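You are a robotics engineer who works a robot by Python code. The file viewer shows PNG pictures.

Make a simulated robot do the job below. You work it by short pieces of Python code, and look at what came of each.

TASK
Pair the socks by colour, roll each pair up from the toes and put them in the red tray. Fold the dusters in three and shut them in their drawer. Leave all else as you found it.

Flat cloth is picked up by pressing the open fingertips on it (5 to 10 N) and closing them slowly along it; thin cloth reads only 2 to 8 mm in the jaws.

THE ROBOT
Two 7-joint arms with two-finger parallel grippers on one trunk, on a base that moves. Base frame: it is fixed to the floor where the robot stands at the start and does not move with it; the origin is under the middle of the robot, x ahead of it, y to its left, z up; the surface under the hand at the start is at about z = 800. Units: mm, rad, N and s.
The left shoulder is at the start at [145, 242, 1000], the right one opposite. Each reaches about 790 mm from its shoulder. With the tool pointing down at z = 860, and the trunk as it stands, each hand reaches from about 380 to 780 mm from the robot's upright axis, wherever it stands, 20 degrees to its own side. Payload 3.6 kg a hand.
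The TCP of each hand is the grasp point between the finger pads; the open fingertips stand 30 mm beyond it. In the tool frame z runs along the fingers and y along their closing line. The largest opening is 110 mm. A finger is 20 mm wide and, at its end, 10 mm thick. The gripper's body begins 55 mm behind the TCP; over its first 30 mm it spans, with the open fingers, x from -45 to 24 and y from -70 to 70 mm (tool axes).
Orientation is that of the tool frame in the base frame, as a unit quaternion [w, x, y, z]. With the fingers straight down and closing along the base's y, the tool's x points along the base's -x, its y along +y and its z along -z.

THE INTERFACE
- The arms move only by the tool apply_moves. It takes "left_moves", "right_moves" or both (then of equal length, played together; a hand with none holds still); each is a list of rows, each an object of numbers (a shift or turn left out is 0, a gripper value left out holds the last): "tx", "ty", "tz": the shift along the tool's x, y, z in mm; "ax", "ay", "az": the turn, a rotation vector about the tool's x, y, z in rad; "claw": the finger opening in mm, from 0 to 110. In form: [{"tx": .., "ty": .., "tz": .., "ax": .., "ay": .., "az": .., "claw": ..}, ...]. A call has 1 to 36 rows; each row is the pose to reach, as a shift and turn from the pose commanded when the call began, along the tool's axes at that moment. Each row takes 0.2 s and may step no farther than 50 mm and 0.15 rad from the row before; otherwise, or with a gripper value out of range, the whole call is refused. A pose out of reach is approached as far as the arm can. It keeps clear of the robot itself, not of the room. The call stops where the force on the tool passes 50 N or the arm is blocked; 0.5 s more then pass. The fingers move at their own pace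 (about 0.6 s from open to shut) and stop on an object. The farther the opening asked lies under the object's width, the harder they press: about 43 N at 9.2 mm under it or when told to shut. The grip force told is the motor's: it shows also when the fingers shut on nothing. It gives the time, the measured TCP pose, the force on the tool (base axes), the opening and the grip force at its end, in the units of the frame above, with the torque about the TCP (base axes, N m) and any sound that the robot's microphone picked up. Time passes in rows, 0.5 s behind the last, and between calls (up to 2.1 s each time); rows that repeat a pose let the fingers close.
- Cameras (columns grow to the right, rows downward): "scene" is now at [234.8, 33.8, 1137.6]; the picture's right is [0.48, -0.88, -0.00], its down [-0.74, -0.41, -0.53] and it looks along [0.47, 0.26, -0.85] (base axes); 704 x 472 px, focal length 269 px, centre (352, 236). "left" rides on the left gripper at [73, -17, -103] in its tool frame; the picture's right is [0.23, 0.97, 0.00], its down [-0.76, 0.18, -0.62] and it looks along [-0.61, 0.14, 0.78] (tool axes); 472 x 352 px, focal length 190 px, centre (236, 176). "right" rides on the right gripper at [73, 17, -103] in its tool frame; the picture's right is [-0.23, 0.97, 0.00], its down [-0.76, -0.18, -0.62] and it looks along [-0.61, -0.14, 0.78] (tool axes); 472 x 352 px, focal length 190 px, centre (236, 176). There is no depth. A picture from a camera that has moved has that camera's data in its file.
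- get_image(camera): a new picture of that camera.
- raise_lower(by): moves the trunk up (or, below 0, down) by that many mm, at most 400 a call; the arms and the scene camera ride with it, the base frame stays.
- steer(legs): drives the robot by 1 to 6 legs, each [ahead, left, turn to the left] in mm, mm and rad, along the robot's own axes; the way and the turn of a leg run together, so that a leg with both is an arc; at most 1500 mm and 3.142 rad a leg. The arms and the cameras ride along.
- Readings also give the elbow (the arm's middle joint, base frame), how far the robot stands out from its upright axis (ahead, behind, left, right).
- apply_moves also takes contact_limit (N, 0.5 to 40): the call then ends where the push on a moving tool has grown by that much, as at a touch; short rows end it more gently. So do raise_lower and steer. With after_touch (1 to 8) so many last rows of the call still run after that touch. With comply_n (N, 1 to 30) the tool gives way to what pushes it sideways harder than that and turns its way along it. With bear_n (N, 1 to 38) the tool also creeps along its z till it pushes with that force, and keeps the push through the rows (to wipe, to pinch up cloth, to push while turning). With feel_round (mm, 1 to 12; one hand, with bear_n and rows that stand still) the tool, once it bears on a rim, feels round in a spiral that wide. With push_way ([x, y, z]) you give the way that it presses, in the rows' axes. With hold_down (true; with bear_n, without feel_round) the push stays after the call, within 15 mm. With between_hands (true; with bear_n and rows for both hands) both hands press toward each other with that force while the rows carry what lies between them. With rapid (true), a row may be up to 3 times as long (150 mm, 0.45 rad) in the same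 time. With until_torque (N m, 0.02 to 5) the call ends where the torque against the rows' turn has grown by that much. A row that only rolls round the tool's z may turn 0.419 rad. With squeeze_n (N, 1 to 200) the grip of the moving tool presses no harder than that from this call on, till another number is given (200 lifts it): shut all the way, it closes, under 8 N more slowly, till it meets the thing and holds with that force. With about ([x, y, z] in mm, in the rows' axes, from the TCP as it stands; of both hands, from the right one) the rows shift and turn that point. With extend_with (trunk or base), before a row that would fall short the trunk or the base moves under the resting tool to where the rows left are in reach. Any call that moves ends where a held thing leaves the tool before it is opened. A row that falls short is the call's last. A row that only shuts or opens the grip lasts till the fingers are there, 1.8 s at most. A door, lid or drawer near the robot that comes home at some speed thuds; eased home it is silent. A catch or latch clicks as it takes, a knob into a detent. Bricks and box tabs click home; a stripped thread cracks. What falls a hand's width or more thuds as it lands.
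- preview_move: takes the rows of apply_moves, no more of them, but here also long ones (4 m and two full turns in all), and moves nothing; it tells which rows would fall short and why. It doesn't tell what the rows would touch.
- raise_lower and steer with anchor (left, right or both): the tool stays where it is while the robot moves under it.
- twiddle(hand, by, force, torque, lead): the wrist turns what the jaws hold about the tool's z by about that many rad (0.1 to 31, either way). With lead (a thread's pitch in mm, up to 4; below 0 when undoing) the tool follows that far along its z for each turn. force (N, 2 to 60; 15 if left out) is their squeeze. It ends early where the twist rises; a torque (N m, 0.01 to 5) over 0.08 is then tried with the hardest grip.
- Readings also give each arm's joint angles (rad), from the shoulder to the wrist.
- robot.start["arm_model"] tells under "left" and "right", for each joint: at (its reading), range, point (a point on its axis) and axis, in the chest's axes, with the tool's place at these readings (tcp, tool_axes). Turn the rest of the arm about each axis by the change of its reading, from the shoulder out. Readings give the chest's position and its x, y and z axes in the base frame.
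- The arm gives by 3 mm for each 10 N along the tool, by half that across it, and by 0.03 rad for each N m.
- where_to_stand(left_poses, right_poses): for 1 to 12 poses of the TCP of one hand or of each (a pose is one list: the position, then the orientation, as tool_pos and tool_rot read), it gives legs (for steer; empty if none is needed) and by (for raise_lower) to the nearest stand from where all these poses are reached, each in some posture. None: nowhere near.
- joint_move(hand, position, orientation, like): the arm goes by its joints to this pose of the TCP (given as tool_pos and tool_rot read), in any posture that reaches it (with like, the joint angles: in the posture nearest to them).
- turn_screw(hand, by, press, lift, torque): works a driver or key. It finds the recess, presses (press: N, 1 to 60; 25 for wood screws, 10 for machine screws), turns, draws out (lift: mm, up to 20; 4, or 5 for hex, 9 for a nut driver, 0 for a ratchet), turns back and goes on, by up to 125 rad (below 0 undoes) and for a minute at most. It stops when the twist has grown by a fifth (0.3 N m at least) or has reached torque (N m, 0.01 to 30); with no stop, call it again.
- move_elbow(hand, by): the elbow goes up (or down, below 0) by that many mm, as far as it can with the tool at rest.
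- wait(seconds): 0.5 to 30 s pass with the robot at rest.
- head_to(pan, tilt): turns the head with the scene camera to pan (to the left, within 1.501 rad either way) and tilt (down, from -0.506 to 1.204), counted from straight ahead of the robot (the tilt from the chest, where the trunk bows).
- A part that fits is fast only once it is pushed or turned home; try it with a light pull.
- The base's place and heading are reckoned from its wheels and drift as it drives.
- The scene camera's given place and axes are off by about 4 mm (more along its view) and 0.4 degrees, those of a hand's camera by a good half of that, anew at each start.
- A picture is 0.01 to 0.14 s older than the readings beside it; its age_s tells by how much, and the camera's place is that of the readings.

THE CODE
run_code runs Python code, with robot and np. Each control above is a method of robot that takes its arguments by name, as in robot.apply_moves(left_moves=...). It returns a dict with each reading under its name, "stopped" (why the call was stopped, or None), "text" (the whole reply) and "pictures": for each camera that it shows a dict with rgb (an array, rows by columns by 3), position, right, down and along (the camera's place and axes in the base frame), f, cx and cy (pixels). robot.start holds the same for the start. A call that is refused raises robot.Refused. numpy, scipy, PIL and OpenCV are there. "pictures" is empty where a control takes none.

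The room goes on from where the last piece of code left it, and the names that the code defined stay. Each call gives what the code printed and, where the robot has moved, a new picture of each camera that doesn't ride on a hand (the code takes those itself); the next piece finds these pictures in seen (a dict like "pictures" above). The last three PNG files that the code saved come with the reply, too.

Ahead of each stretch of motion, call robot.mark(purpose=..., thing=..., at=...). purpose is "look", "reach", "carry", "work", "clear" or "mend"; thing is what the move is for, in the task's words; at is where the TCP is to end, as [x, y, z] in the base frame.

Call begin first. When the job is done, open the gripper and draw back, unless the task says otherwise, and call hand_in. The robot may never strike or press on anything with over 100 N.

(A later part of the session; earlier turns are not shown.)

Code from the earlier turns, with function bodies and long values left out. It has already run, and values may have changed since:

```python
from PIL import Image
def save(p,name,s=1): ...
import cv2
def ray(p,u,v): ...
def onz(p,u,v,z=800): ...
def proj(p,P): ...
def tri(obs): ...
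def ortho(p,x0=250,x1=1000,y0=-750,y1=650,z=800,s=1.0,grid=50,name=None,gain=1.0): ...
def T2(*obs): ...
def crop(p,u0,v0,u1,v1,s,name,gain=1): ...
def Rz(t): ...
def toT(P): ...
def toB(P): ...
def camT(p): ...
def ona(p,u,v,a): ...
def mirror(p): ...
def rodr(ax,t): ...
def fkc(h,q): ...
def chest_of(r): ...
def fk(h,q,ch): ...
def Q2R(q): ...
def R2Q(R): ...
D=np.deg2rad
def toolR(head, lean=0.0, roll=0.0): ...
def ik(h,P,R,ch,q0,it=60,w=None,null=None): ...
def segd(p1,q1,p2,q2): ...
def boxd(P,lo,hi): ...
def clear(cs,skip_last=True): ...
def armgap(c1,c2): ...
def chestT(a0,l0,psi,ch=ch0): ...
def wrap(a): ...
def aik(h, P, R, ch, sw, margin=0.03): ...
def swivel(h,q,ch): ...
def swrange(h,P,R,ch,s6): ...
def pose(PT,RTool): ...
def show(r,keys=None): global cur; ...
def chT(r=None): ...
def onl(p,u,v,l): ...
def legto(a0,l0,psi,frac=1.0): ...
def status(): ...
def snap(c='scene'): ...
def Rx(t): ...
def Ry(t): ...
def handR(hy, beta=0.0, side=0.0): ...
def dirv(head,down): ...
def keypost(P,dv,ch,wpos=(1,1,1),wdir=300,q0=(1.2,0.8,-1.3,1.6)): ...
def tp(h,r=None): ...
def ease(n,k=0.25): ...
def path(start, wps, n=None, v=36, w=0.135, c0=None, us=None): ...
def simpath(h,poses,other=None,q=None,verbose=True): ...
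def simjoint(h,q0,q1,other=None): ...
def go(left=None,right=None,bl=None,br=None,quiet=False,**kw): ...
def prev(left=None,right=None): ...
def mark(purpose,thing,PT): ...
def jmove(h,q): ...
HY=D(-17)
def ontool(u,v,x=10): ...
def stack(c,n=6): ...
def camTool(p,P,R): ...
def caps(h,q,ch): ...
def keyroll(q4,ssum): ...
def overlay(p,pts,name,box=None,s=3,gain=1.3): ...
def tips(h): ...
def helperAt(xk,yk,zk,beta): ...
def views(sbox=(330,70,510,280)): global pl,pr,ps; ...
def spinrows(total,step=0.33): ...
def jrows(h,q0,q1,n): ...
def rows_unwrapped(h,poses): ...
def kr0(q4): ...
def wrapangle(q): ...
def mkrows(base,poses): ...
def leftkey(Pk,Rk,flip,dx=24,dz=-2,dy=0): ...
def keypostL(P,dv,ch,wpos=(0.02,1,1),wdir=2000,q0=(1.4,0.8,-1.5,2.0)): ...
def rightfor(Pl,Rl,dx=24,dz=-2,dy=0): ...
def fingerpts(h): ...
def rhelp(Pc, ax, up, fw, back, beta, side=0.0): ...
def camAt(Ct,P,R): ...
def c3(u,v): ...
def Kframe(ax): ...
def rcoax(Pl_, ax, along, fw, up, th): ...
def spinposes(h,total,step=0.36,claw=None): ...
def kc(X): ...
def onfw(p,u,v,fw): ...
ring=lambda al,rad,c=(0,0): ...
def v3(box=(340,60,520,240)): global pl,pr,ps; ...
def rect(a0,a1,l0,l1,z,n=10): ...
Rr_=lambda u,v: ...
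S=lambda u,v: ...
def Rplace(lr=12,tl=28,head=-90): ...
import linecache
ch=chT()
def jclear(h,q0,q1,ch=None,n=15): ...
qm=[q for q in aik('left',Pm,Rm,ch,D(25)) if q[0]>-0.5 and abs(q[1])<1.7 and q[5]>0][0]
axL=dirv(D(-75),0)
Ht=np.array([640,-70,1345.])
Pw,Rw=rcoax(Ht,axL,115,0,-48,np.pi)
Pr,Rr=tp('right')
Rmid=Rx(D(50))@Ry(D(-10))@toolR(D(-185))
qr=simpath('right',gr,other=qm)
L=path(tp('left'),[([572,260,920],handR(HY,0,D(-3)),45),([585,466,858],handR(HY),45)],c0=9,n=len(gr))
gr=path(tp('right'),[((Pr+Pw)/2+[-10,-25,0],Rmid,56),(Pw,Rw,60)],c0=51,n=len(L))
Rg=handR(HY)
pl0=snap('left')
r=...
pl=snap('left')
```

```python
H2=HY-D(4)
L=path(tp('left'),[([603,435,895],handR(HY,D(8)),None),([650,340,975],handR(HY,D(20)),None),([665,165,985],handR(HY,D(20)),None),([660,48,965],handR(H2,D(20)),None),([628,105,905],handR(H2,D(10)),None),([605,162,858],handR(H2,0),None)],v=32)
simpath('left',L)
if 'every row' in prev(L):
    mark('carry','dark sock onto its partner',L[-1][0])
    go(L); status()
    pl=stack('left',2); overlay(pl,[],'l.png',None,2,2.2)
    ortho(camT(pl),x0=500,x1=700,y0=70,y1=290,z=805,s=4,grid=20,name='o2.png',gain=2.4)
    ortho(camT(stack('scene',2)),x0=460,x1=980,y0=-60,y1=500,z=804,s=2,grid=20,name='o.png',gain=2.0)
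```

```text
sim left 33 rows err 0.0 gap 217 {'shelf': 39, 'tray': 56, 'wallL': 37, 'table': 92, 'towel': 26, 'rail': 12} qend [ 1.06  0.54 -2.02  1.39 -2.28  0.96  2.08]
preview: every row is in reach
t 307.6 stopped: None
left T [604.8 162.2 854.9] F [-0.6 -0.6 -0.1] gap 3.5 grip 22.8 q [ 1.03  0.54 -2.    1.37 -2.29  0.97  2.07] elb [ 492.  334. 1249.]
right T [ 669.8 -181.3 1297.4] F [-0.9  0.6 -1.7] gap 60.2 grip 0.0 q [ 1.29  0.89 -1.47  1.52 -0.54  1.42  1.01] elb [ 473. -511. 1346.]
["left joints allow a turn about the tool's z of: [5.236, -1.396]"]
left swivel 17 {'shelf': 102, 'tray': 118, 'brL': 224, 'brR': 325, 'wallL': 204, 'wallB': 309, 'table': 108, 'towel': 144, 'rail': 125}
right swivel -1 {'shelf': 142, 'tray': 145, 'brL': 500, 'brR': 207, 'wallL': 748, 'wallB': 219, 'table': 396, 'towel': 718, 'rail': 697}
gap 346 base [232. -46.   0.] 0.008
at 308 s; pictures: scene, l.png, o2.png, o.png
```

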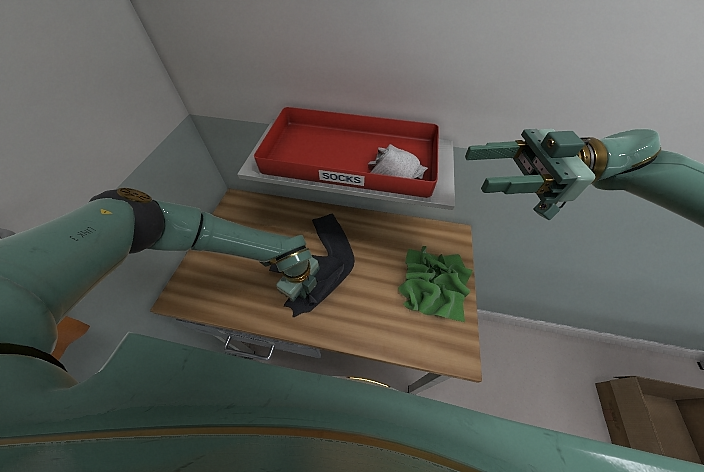

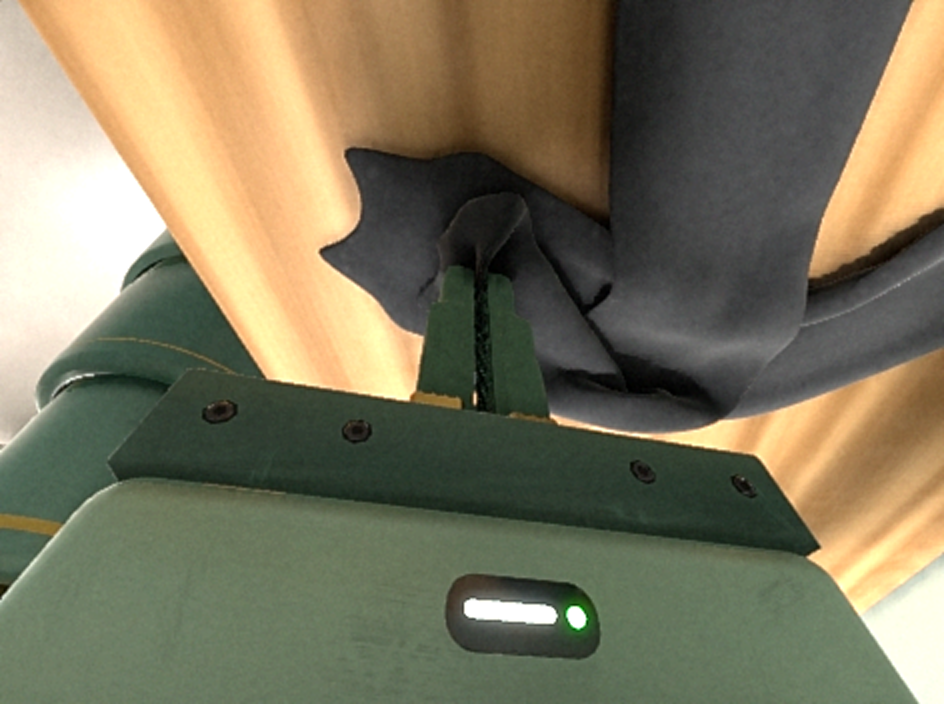

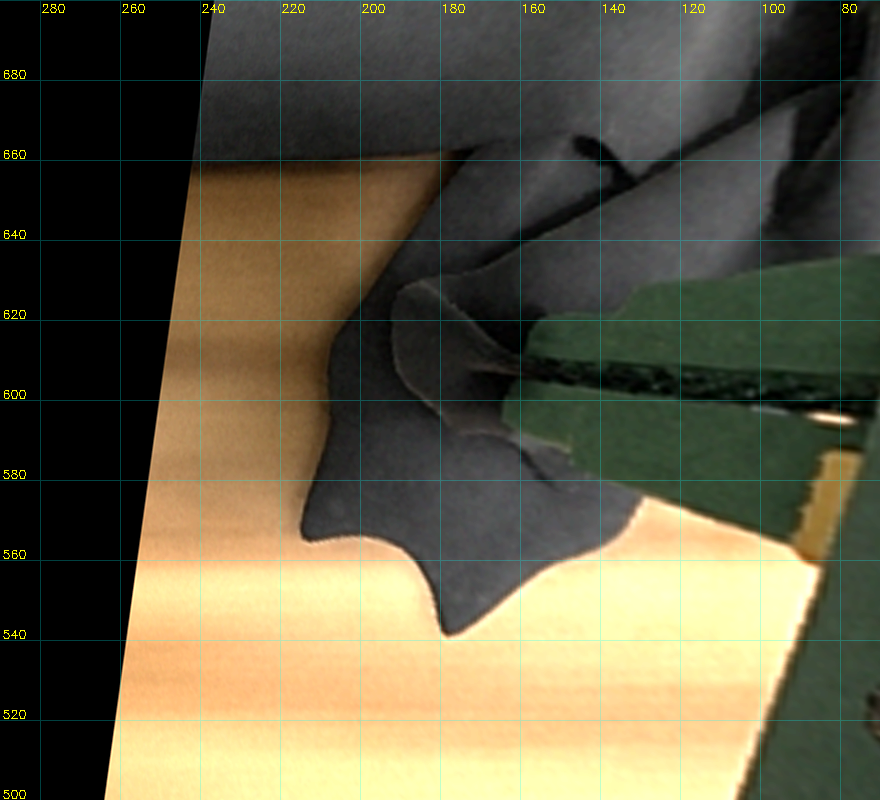

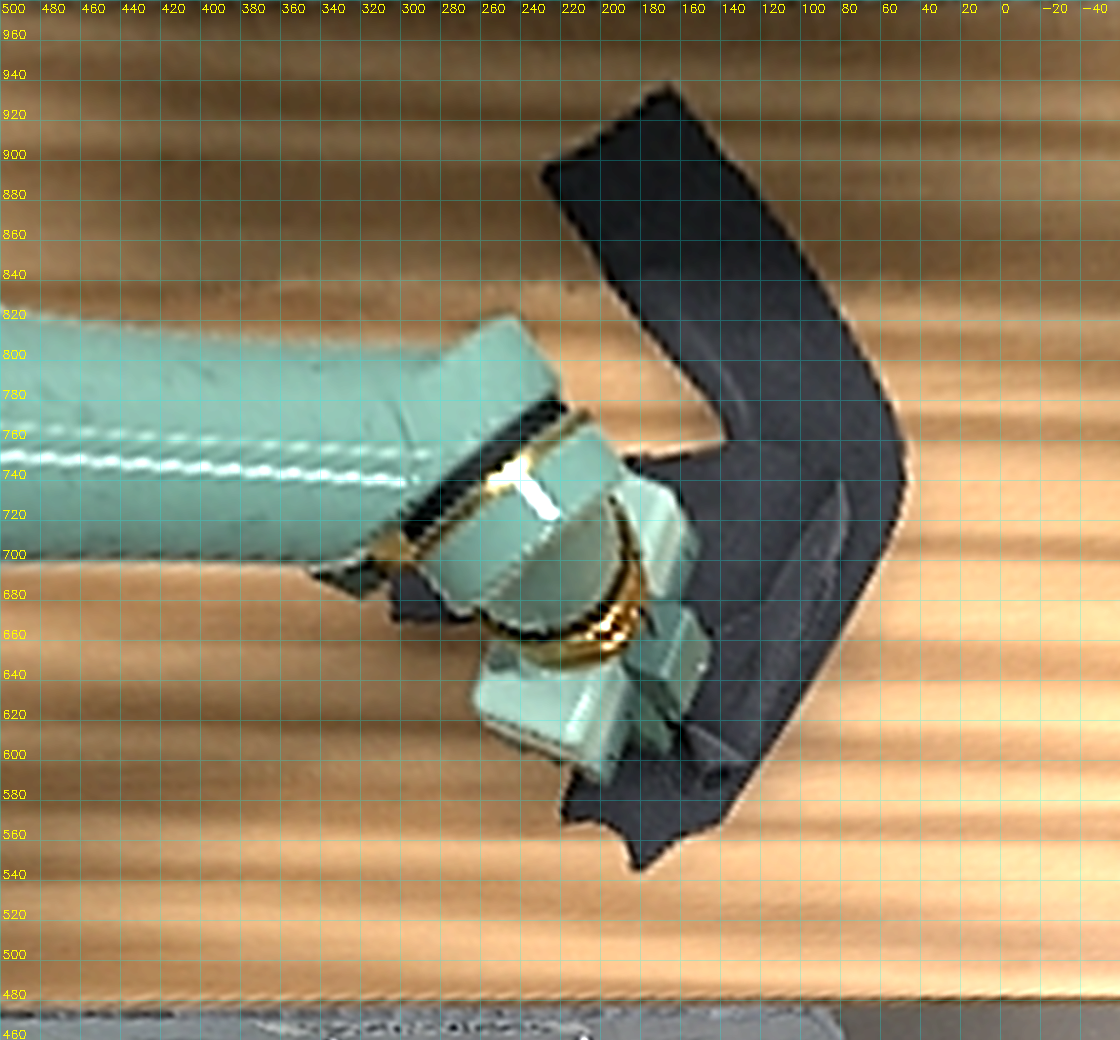

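```python
pl=stack('left',6); overlay(pl,[],'l.png',(140,50,420,230),4,3.0)
ps=stack('scene',6); overlay(ps,[],'s.png',(260,200,370,325),9,3.0)
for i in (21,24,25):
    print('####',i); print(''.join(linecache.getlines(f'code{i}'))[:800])
```

```text
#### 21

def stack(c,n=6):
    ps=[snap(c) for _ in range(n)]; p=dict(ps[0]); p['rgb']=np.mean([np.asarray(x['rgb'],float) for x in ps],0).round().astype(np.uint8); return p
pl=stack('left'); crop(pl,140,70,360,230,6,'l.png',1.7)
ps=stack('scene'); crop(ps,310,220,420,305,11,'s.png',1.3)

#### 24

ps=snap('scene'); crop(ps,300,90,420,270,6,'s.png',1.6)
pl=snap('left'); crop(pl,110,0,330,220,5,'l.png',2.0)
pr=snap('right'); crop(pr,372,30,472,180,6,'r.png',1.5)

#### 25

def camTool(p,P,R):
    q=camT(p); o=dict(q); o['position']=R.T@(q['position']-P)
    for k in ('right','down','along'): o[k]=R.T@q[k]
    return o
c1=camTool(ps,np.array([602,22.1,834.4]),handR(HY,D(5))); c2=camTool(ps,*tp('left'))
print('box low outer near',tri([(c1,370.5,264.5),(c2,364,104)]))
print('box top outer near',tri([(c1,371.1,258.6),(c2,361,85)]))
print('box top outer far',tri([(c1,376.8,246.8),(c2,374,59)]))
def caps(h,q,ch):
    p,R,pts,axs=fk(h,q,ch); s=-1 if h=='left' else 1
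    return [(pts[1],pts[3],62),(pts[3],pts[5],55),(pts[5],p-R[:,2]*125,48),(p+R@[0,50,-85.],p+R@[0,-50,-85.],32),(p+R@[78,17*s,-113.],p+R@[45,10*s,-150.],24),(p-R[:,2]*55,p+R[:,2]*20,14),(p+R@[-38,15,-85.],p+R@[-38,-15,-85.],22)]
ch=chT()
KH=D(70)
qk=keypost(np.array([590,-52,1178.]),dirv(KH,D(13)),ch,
at 308 s; pictures: l.png, s.png
```

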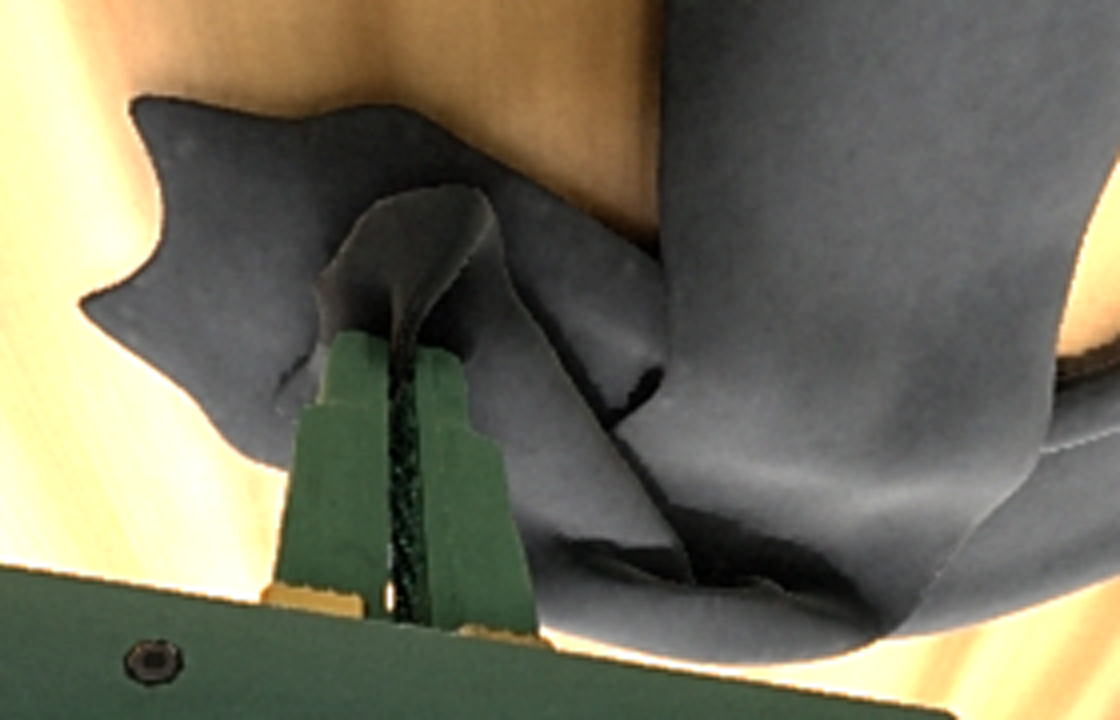

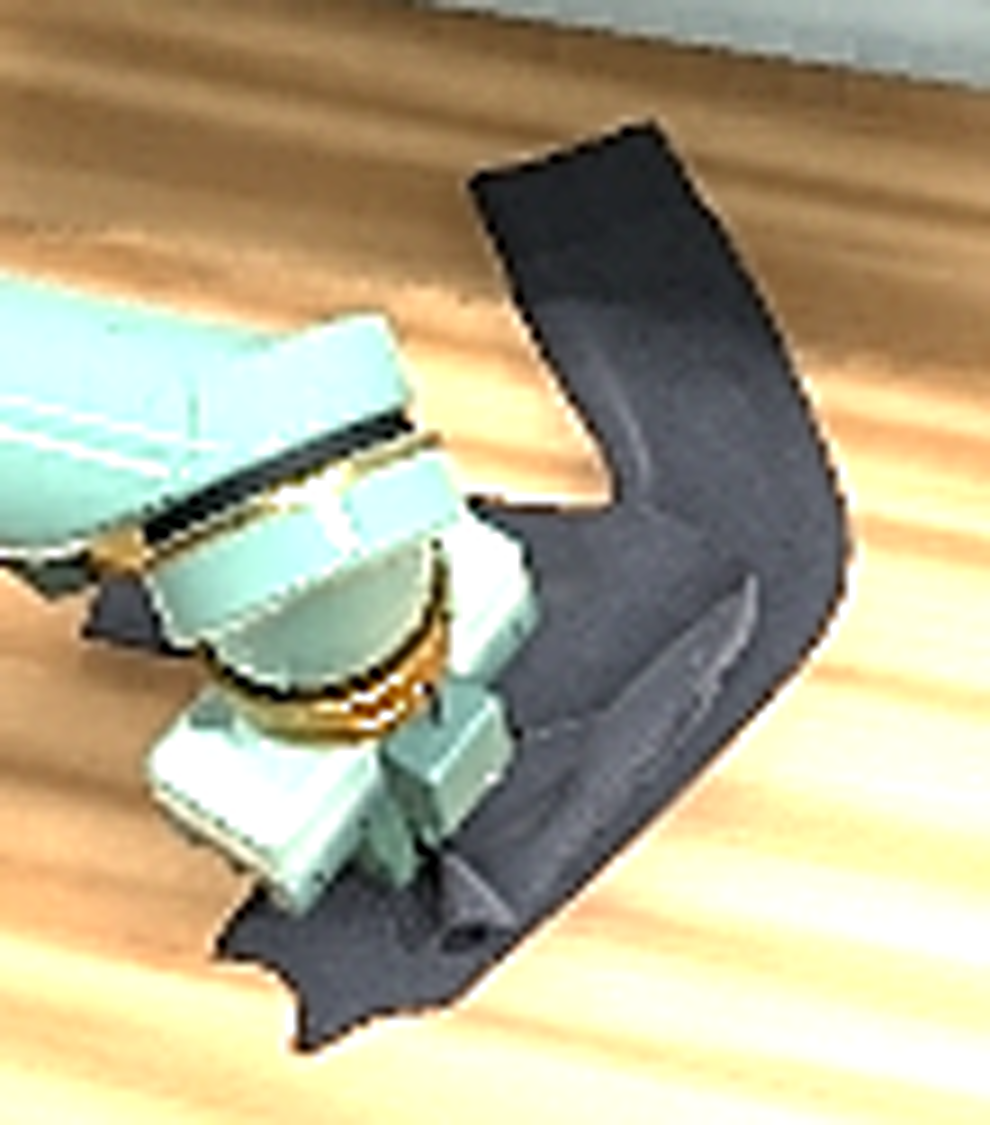

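```python
Rg=handR(H2); mark('carry','dark sock onto its partner',[604,164,837])
r=go([([597,166,854],Rg,None),([596,167,850],Rg,None),([599,166,845],Rg,None),([602,165,841],Rg,None),([604,164,837],Rg,None),([604,164,833],Rg,None),([604,164,829],Rg,None)],contact_limit=2.5)
pl0=stack('left',3)
rows=[dict(claw=c) for c in (12,20,28,35,41,44,44)]
r=robot.apply_moves(left_moves=rows,bear_n=3); show(r); print(r['left_moment'])
pl=stack('left',4); overlay(pl0,[],'l0.png',(140,50,420,230),4,3.0); overlay(pl,[],'l.png',(140,50,420,230),4,3.0)
ps=stack('scene',4); overlay(ps,[],'s.png',(260,200,370,325),9,3.0)
```

```text
t 309.9 stopped: stopped in row 7 (left hand): the force on the tool changed by as much as was asked; the commanded pose now lies on the row's line, as far along as the tool got
left T [604.4 163.6 837.3] F [-0.7  0.1  1.4] gap 3.5 grip 22.6 q [ 0.99  0.52 -1.98  1.3  -2.29  0.94  2.06] elb [ 489.  327. 1237.]
right T [ 669.7 -181.5 1297.3] F [-0.8  0.6 -1.5] gap 60.2 grip 0.1 q [ 1.29  0.89 -1.47  1.52 -0.54  1.42  1.01] elb [ 473. -511. 1345.]
["left joints allow a turn about the tool's z of: [5.236, -1.396]", "stopped in row 7 (left hand): the force on the tool changed by as much as was asked; the commanded pose now lies on the row's line, as far along as the tool got"]
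t 311.9 stopped: None
left T [603.9 163.4 836.5] F [-0.8 -0.6  3.2] gap 43.8 grip 0.1 q [ 0.99  0.51 -1.98  1.3  -2.29  0.94  2.06] elb [ 489.  327. 1237.]
right T [ 669.4 -181.6 1297.4] F [-1.1  0.6 -1.8] gap 60.2 grip 0.1 q [ 1.29  0.89 -1.47  1.52 -0.54  1.42  1.01] elb [ 473. -511. 1346.]
["left joints allow a turn about the tool's z of: [5.236, -1.396]"]
[0.0, -0.03, -0.01]
at 312 s; pictures: scene, l0.png, l.png, s.png
```

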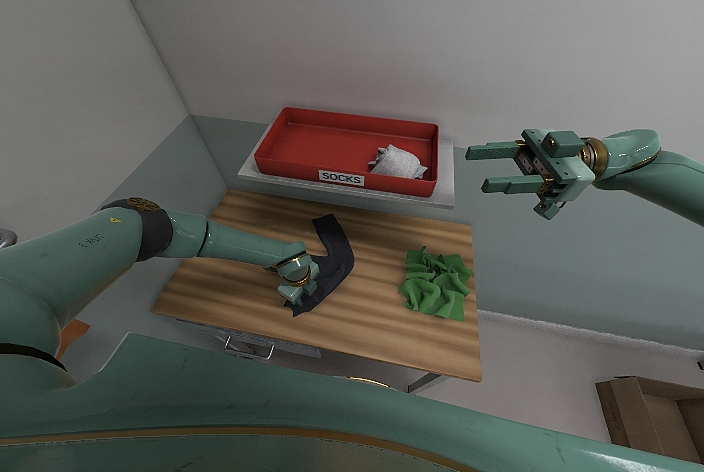

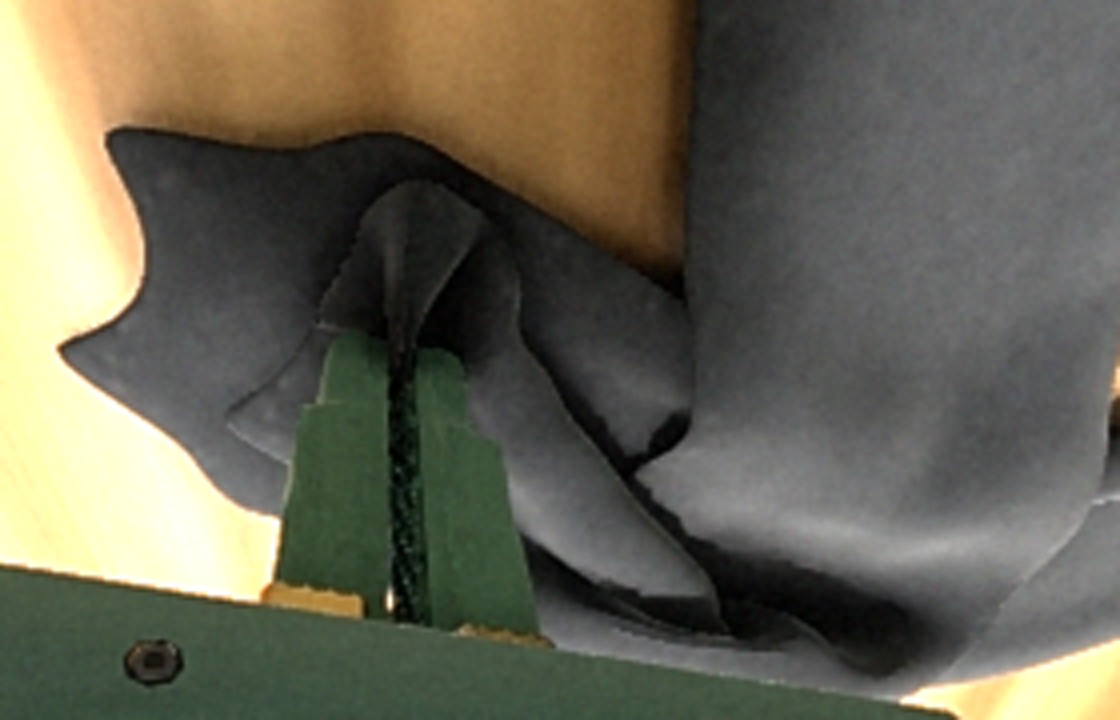

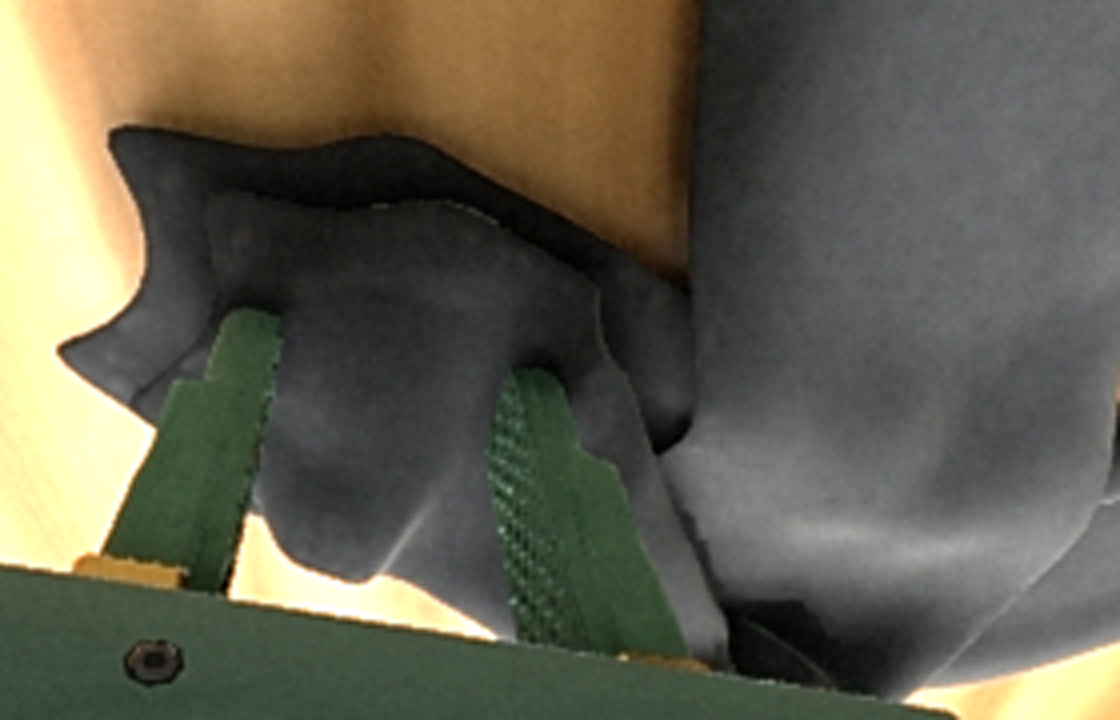

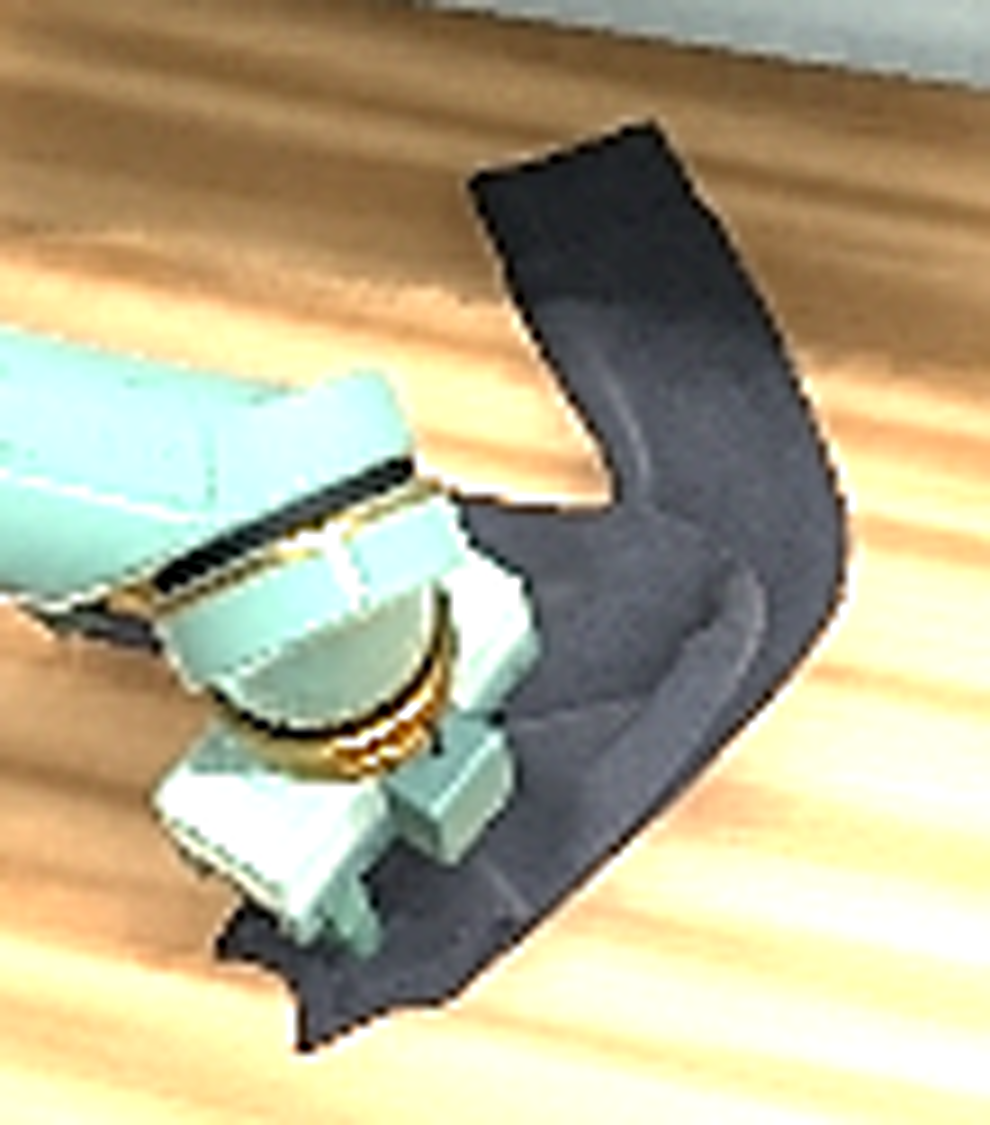

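```python
mark('work','dark socks: pinch both toes',[604,164,835])
cl=(44,44,39,34,29,24,19,14,10,4,4)
be=(1.5,2.2,2.5,2.8,3.2,3.6,4.1,4.6,5,5,5)
rows=[dict(claw=c,ax=-float(D(b)),ty=-30*float(np.sin(D(b)))) for c,b in zip(cl,be)]
r=robot.apply_moves(left_moves=rows,bear_n=7,squeeze_n=15); show(r); print(r['left_moment'])
pl=stack('left',4); overlay(pl,[],'l.png',(140,50,420,230),4,3.0)
ps=stack('scene',4); overlay(ps,[],'s.png',(260,200,370,325),9,3.0)
```

```text
t 315.9 stopped: None
left T [601.1 164.  836. ] F [-1.4  0.7  7.5] gap 4.2 grip 39.1 q [ 0.96  0.56 -1.96  1.36 -2.42  0.88  2.17] elb [ 479.  339. 1234.]
right T [ 669.4 -181.5 1297.5] F [-1.   0.8 -1.5] gap 60.2 grip 0.0 q [ 1.29  0.89 -1.47  1.52 -0.54  1.42  1.01] elb [ 473. -511. 1346.]
["left joints allow a turn about the tool's z of: [5.585, -1.396]"]
[0.12, 0.03, 0.02]
at 316 s; pictures: scene, l.png, s.png
```

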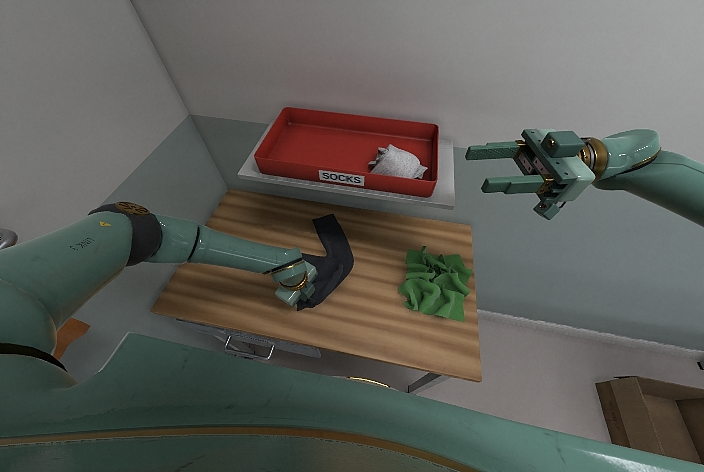

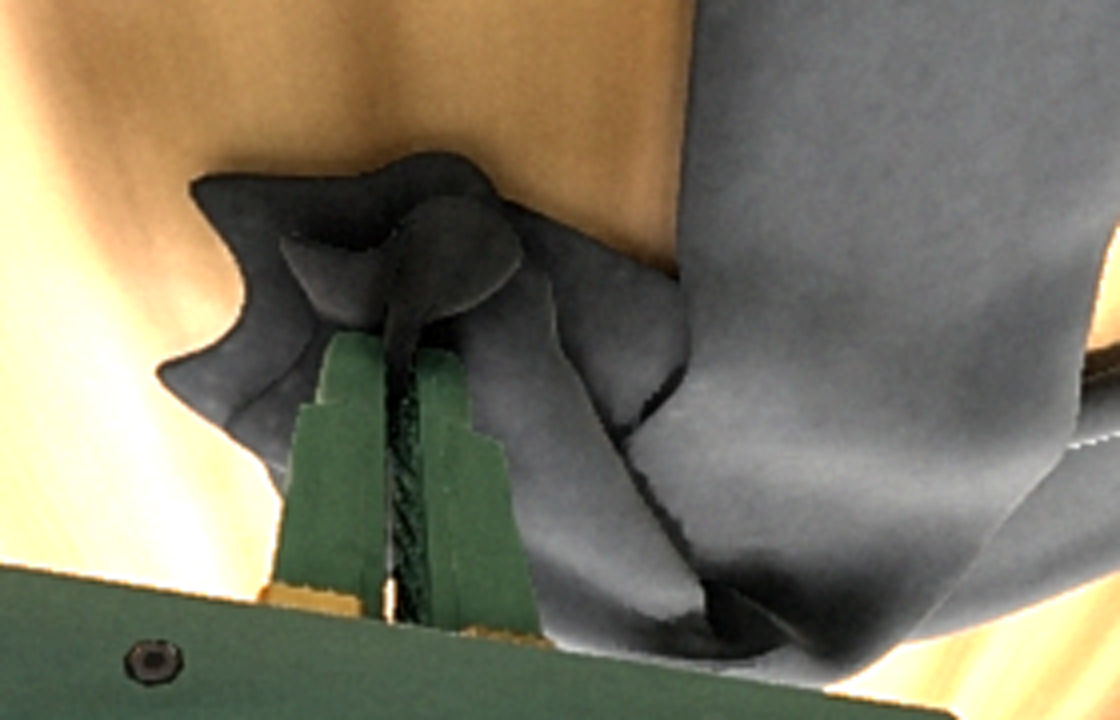

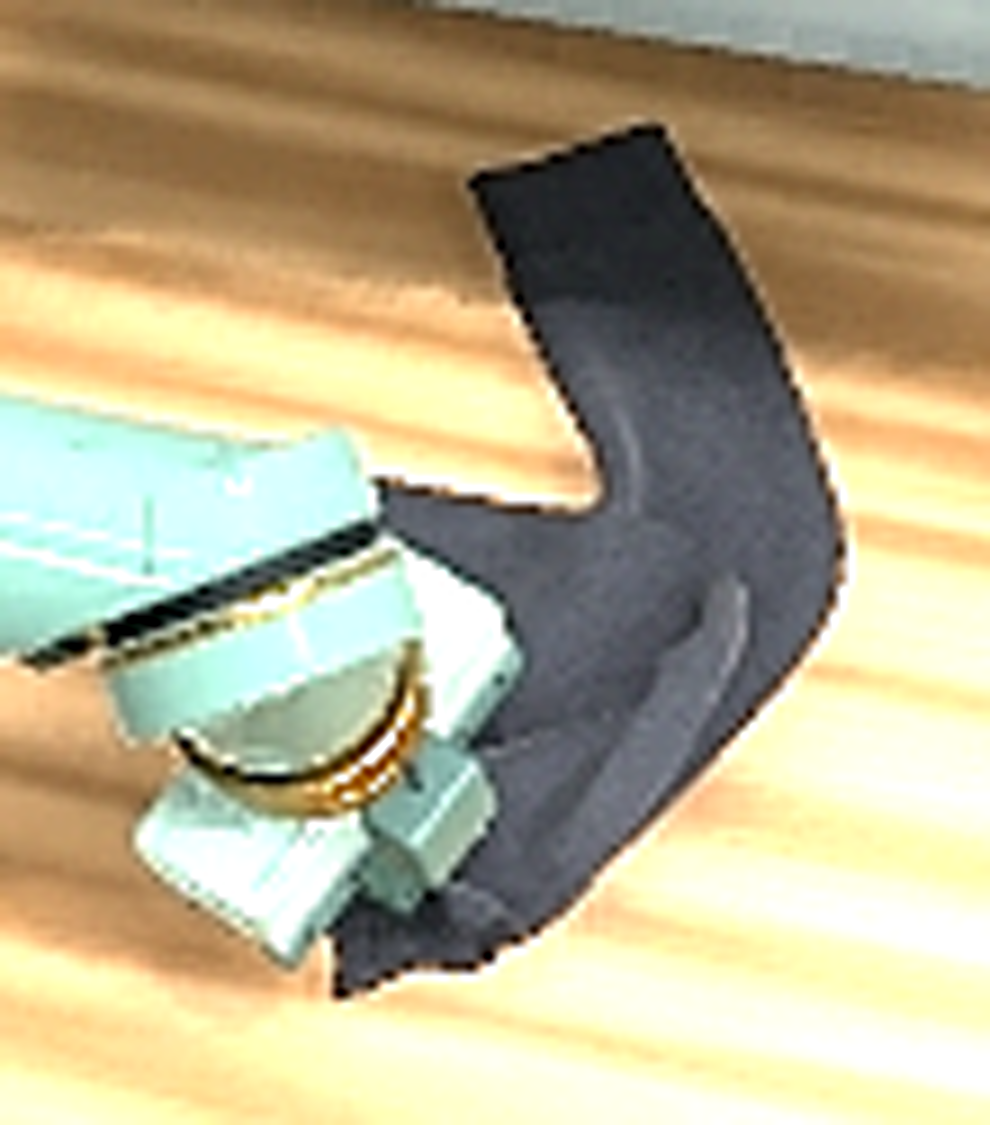

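```python
Rh=handR(D(15),D(25)); Ph=Ht-30*Rh[:,2]
L=path(tp('left'),[([613,160,930],handR(H2+D(3),D(10)),None),([625,120,1080],handR(D(-8),D(21)),None),([630,20,1260],handR(D(6),D(25)),None),(Ph,Rh,None)],v=30)
simpath('left',L)
if 'every row' in prev(L):
    mark('carry','dark socks',Ph)
    go(L); status()
    pl=stack('left',3); overlay(pl,[],'l.png',(60,0,420,260),3,2.2)
    pr=stack('right',3); overlay(pr,[],'r.png',(60,0,420,260),3,2.0)
    ps=stack('scene',3); overlay(ps,[],'s.png',(340,30,580,300),4,2.2)
```

```text
sim left 25 rows err 0.0 gap 83 {'shelf': 72, 'tray': 82, 'table': 91, 'towel': 100, 'rail': 82} qend [ 1.98  0.09 -1.51  1.74 -2.34  2.16  2.71]
preview: every row is in reach
t 321.3 stopped: None
left T [ 625.4  -71.8 1370.6] F [-0.7 -0.5 -0.5] gap 5.4 grip 5.2 q [ 1.97  0.09 -1.51  1.76 -2.36  2.17  2.71] elb [ 551.  197. 1525.]
right T [ 669.7 -181.6 1297.3] F [-0.7  0.7 -1.7] gap 60.2 grip 0.0 q [ 1.29  0.89 -1.47  1.52 -0.54  1.42  1.01] elb [ 474. -511. 1345.]
["left joints allow a turn about the tool's z of: [5.934, -0.524]"]
left swivel 13 {'shelf': 240, 'tray': 202, 'brL': 461, 'brR': 323, 'wallL': 342, 'wallB': 327, 'table': 584, 'towel': 308, 'rail': 306}
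right swivel -1 {'shelf': 142, 'tray': 145, 'brL': 501, 'brR': 208, 'wallL': 748, 'wallB': 219, 'table': 397, 'towel': 719, 'rail': 697}
gap 84 base [232. -46.   0.] 0.008
at 322 s; pictures: scene, l.png, r.png, s.png
```

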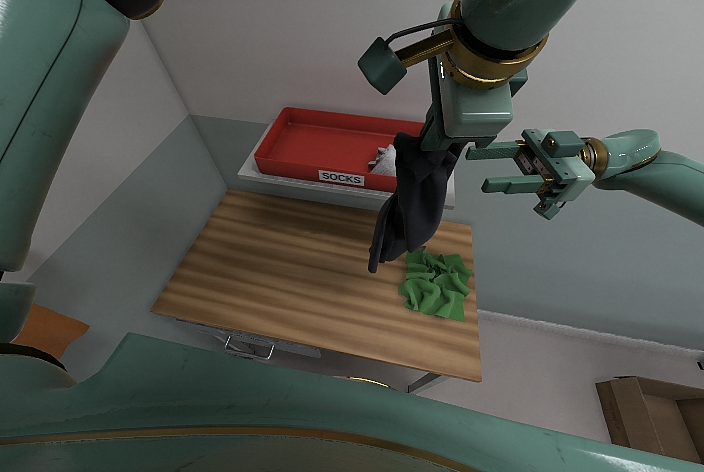

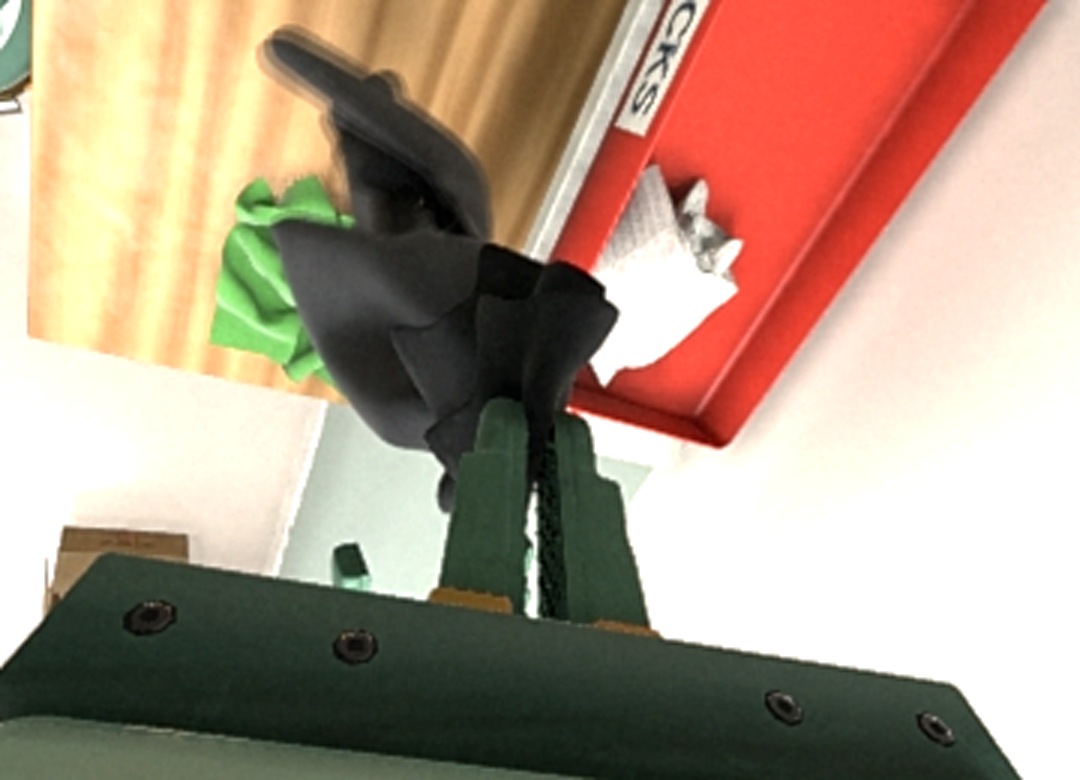

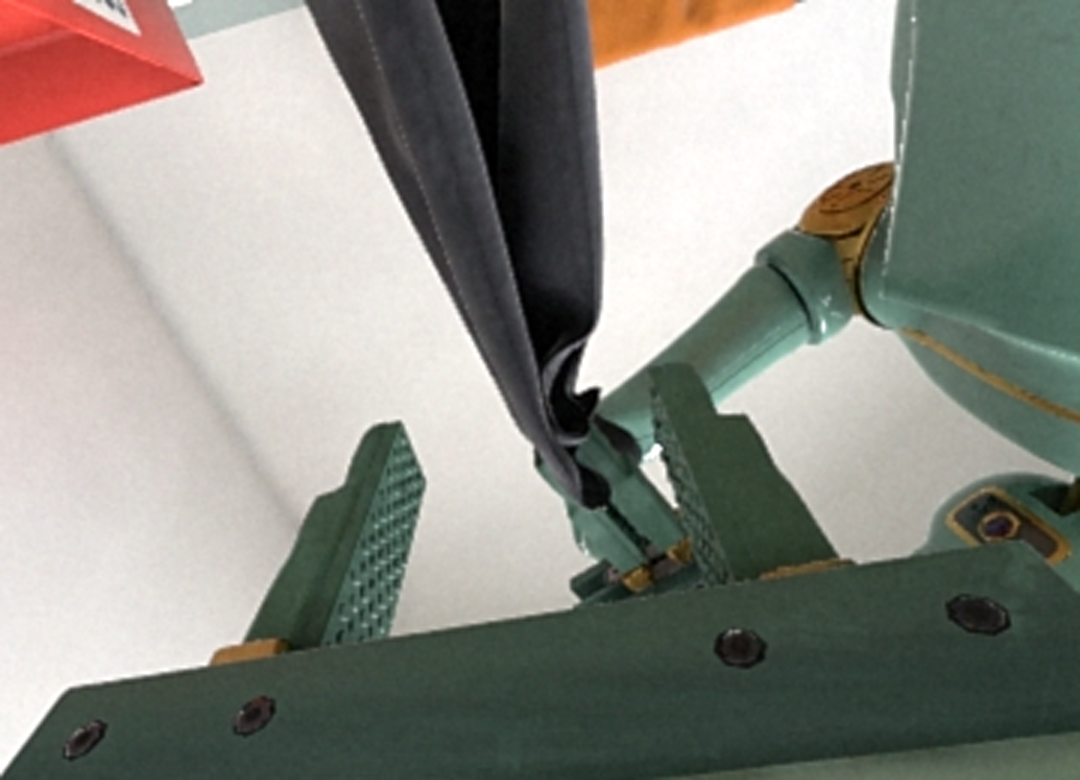

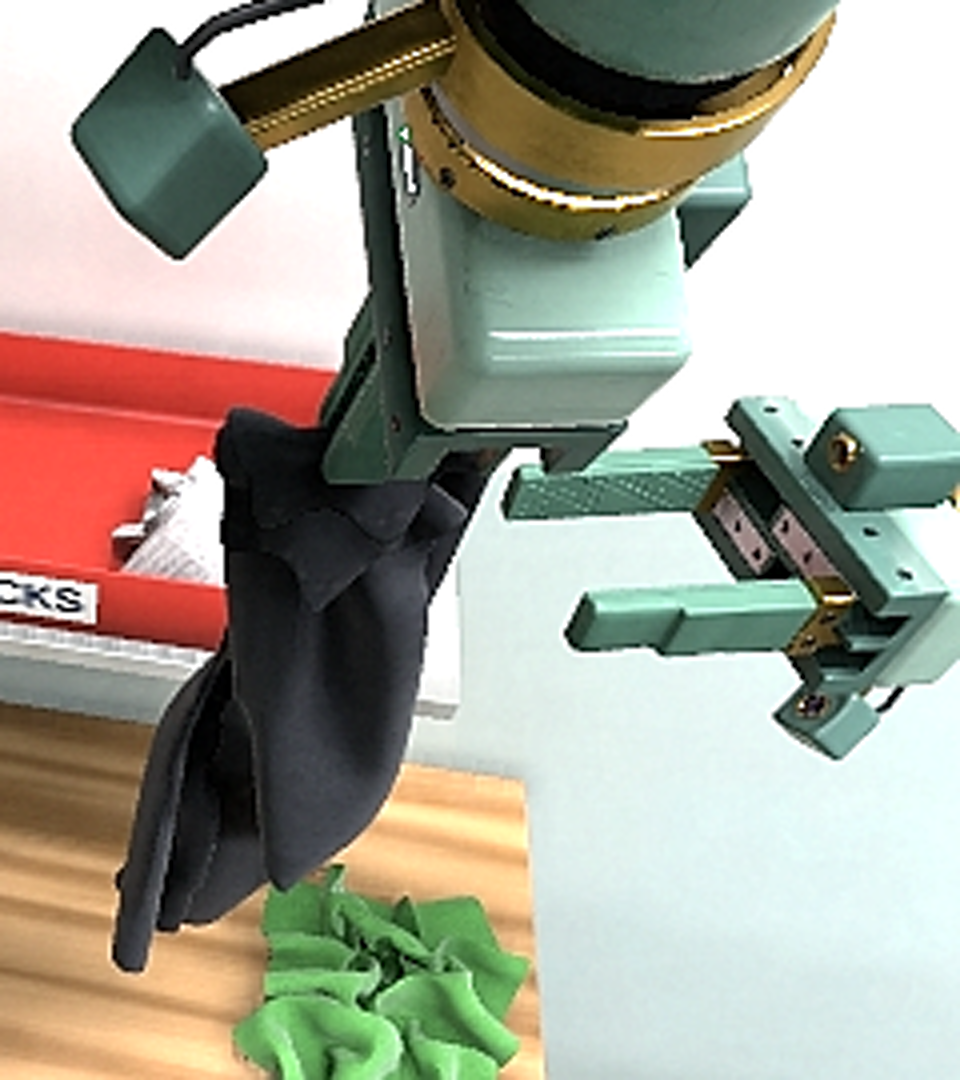

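```python
pl=stack('left',6); pr=stack('right',6); ps=stack('scene',6)
def gam(p,name,box,s,g=0.45,mx=110):
    im=np.asarray(p['rgb']).astype(float); u0,v0,u1,v1=box
    im=cv2.resize(im[v0:v1,u0:u1],None,fx=s,fy=s,interpolation=cv2.INTER_CUBIC)
    Image.fromarray((np.clip(im/mx,0,1)**g*255).astype(np.uint8)).save(name)
gam(pl,'l.png',(130,0,290,190),6,0.8,70); gam(pr,'r.png',(140,0,320,200),5.5,0.8,80); gam(ps,'s.png',(355,115,485,285),6.5,0.8,70)
Pl,Rl=tp('left'); Ht2=Pl+30*Rl[:,2]; Kh=Kframe(axL); print(Ht2)
kh=lambda X:(Kh.T@(np.asarray(X)-Ht2)).round(1)
print('right',kh(tp('right')[0]),'cams',kh(camT(pr)['position']),kh(camT(ps)['position']),kh(camT(pl)['position']))
```

```text
[ 637.86098051  -68.49622156 1343.50362846]
right [117.5   1.5 -46.2] cams [ 220.3  -15.6 -117.7] [-115.9 -290.9  210. ] [-73.9 -71.5 112.8]
at 322 s; pictures: l.png, r.png, s.png
```

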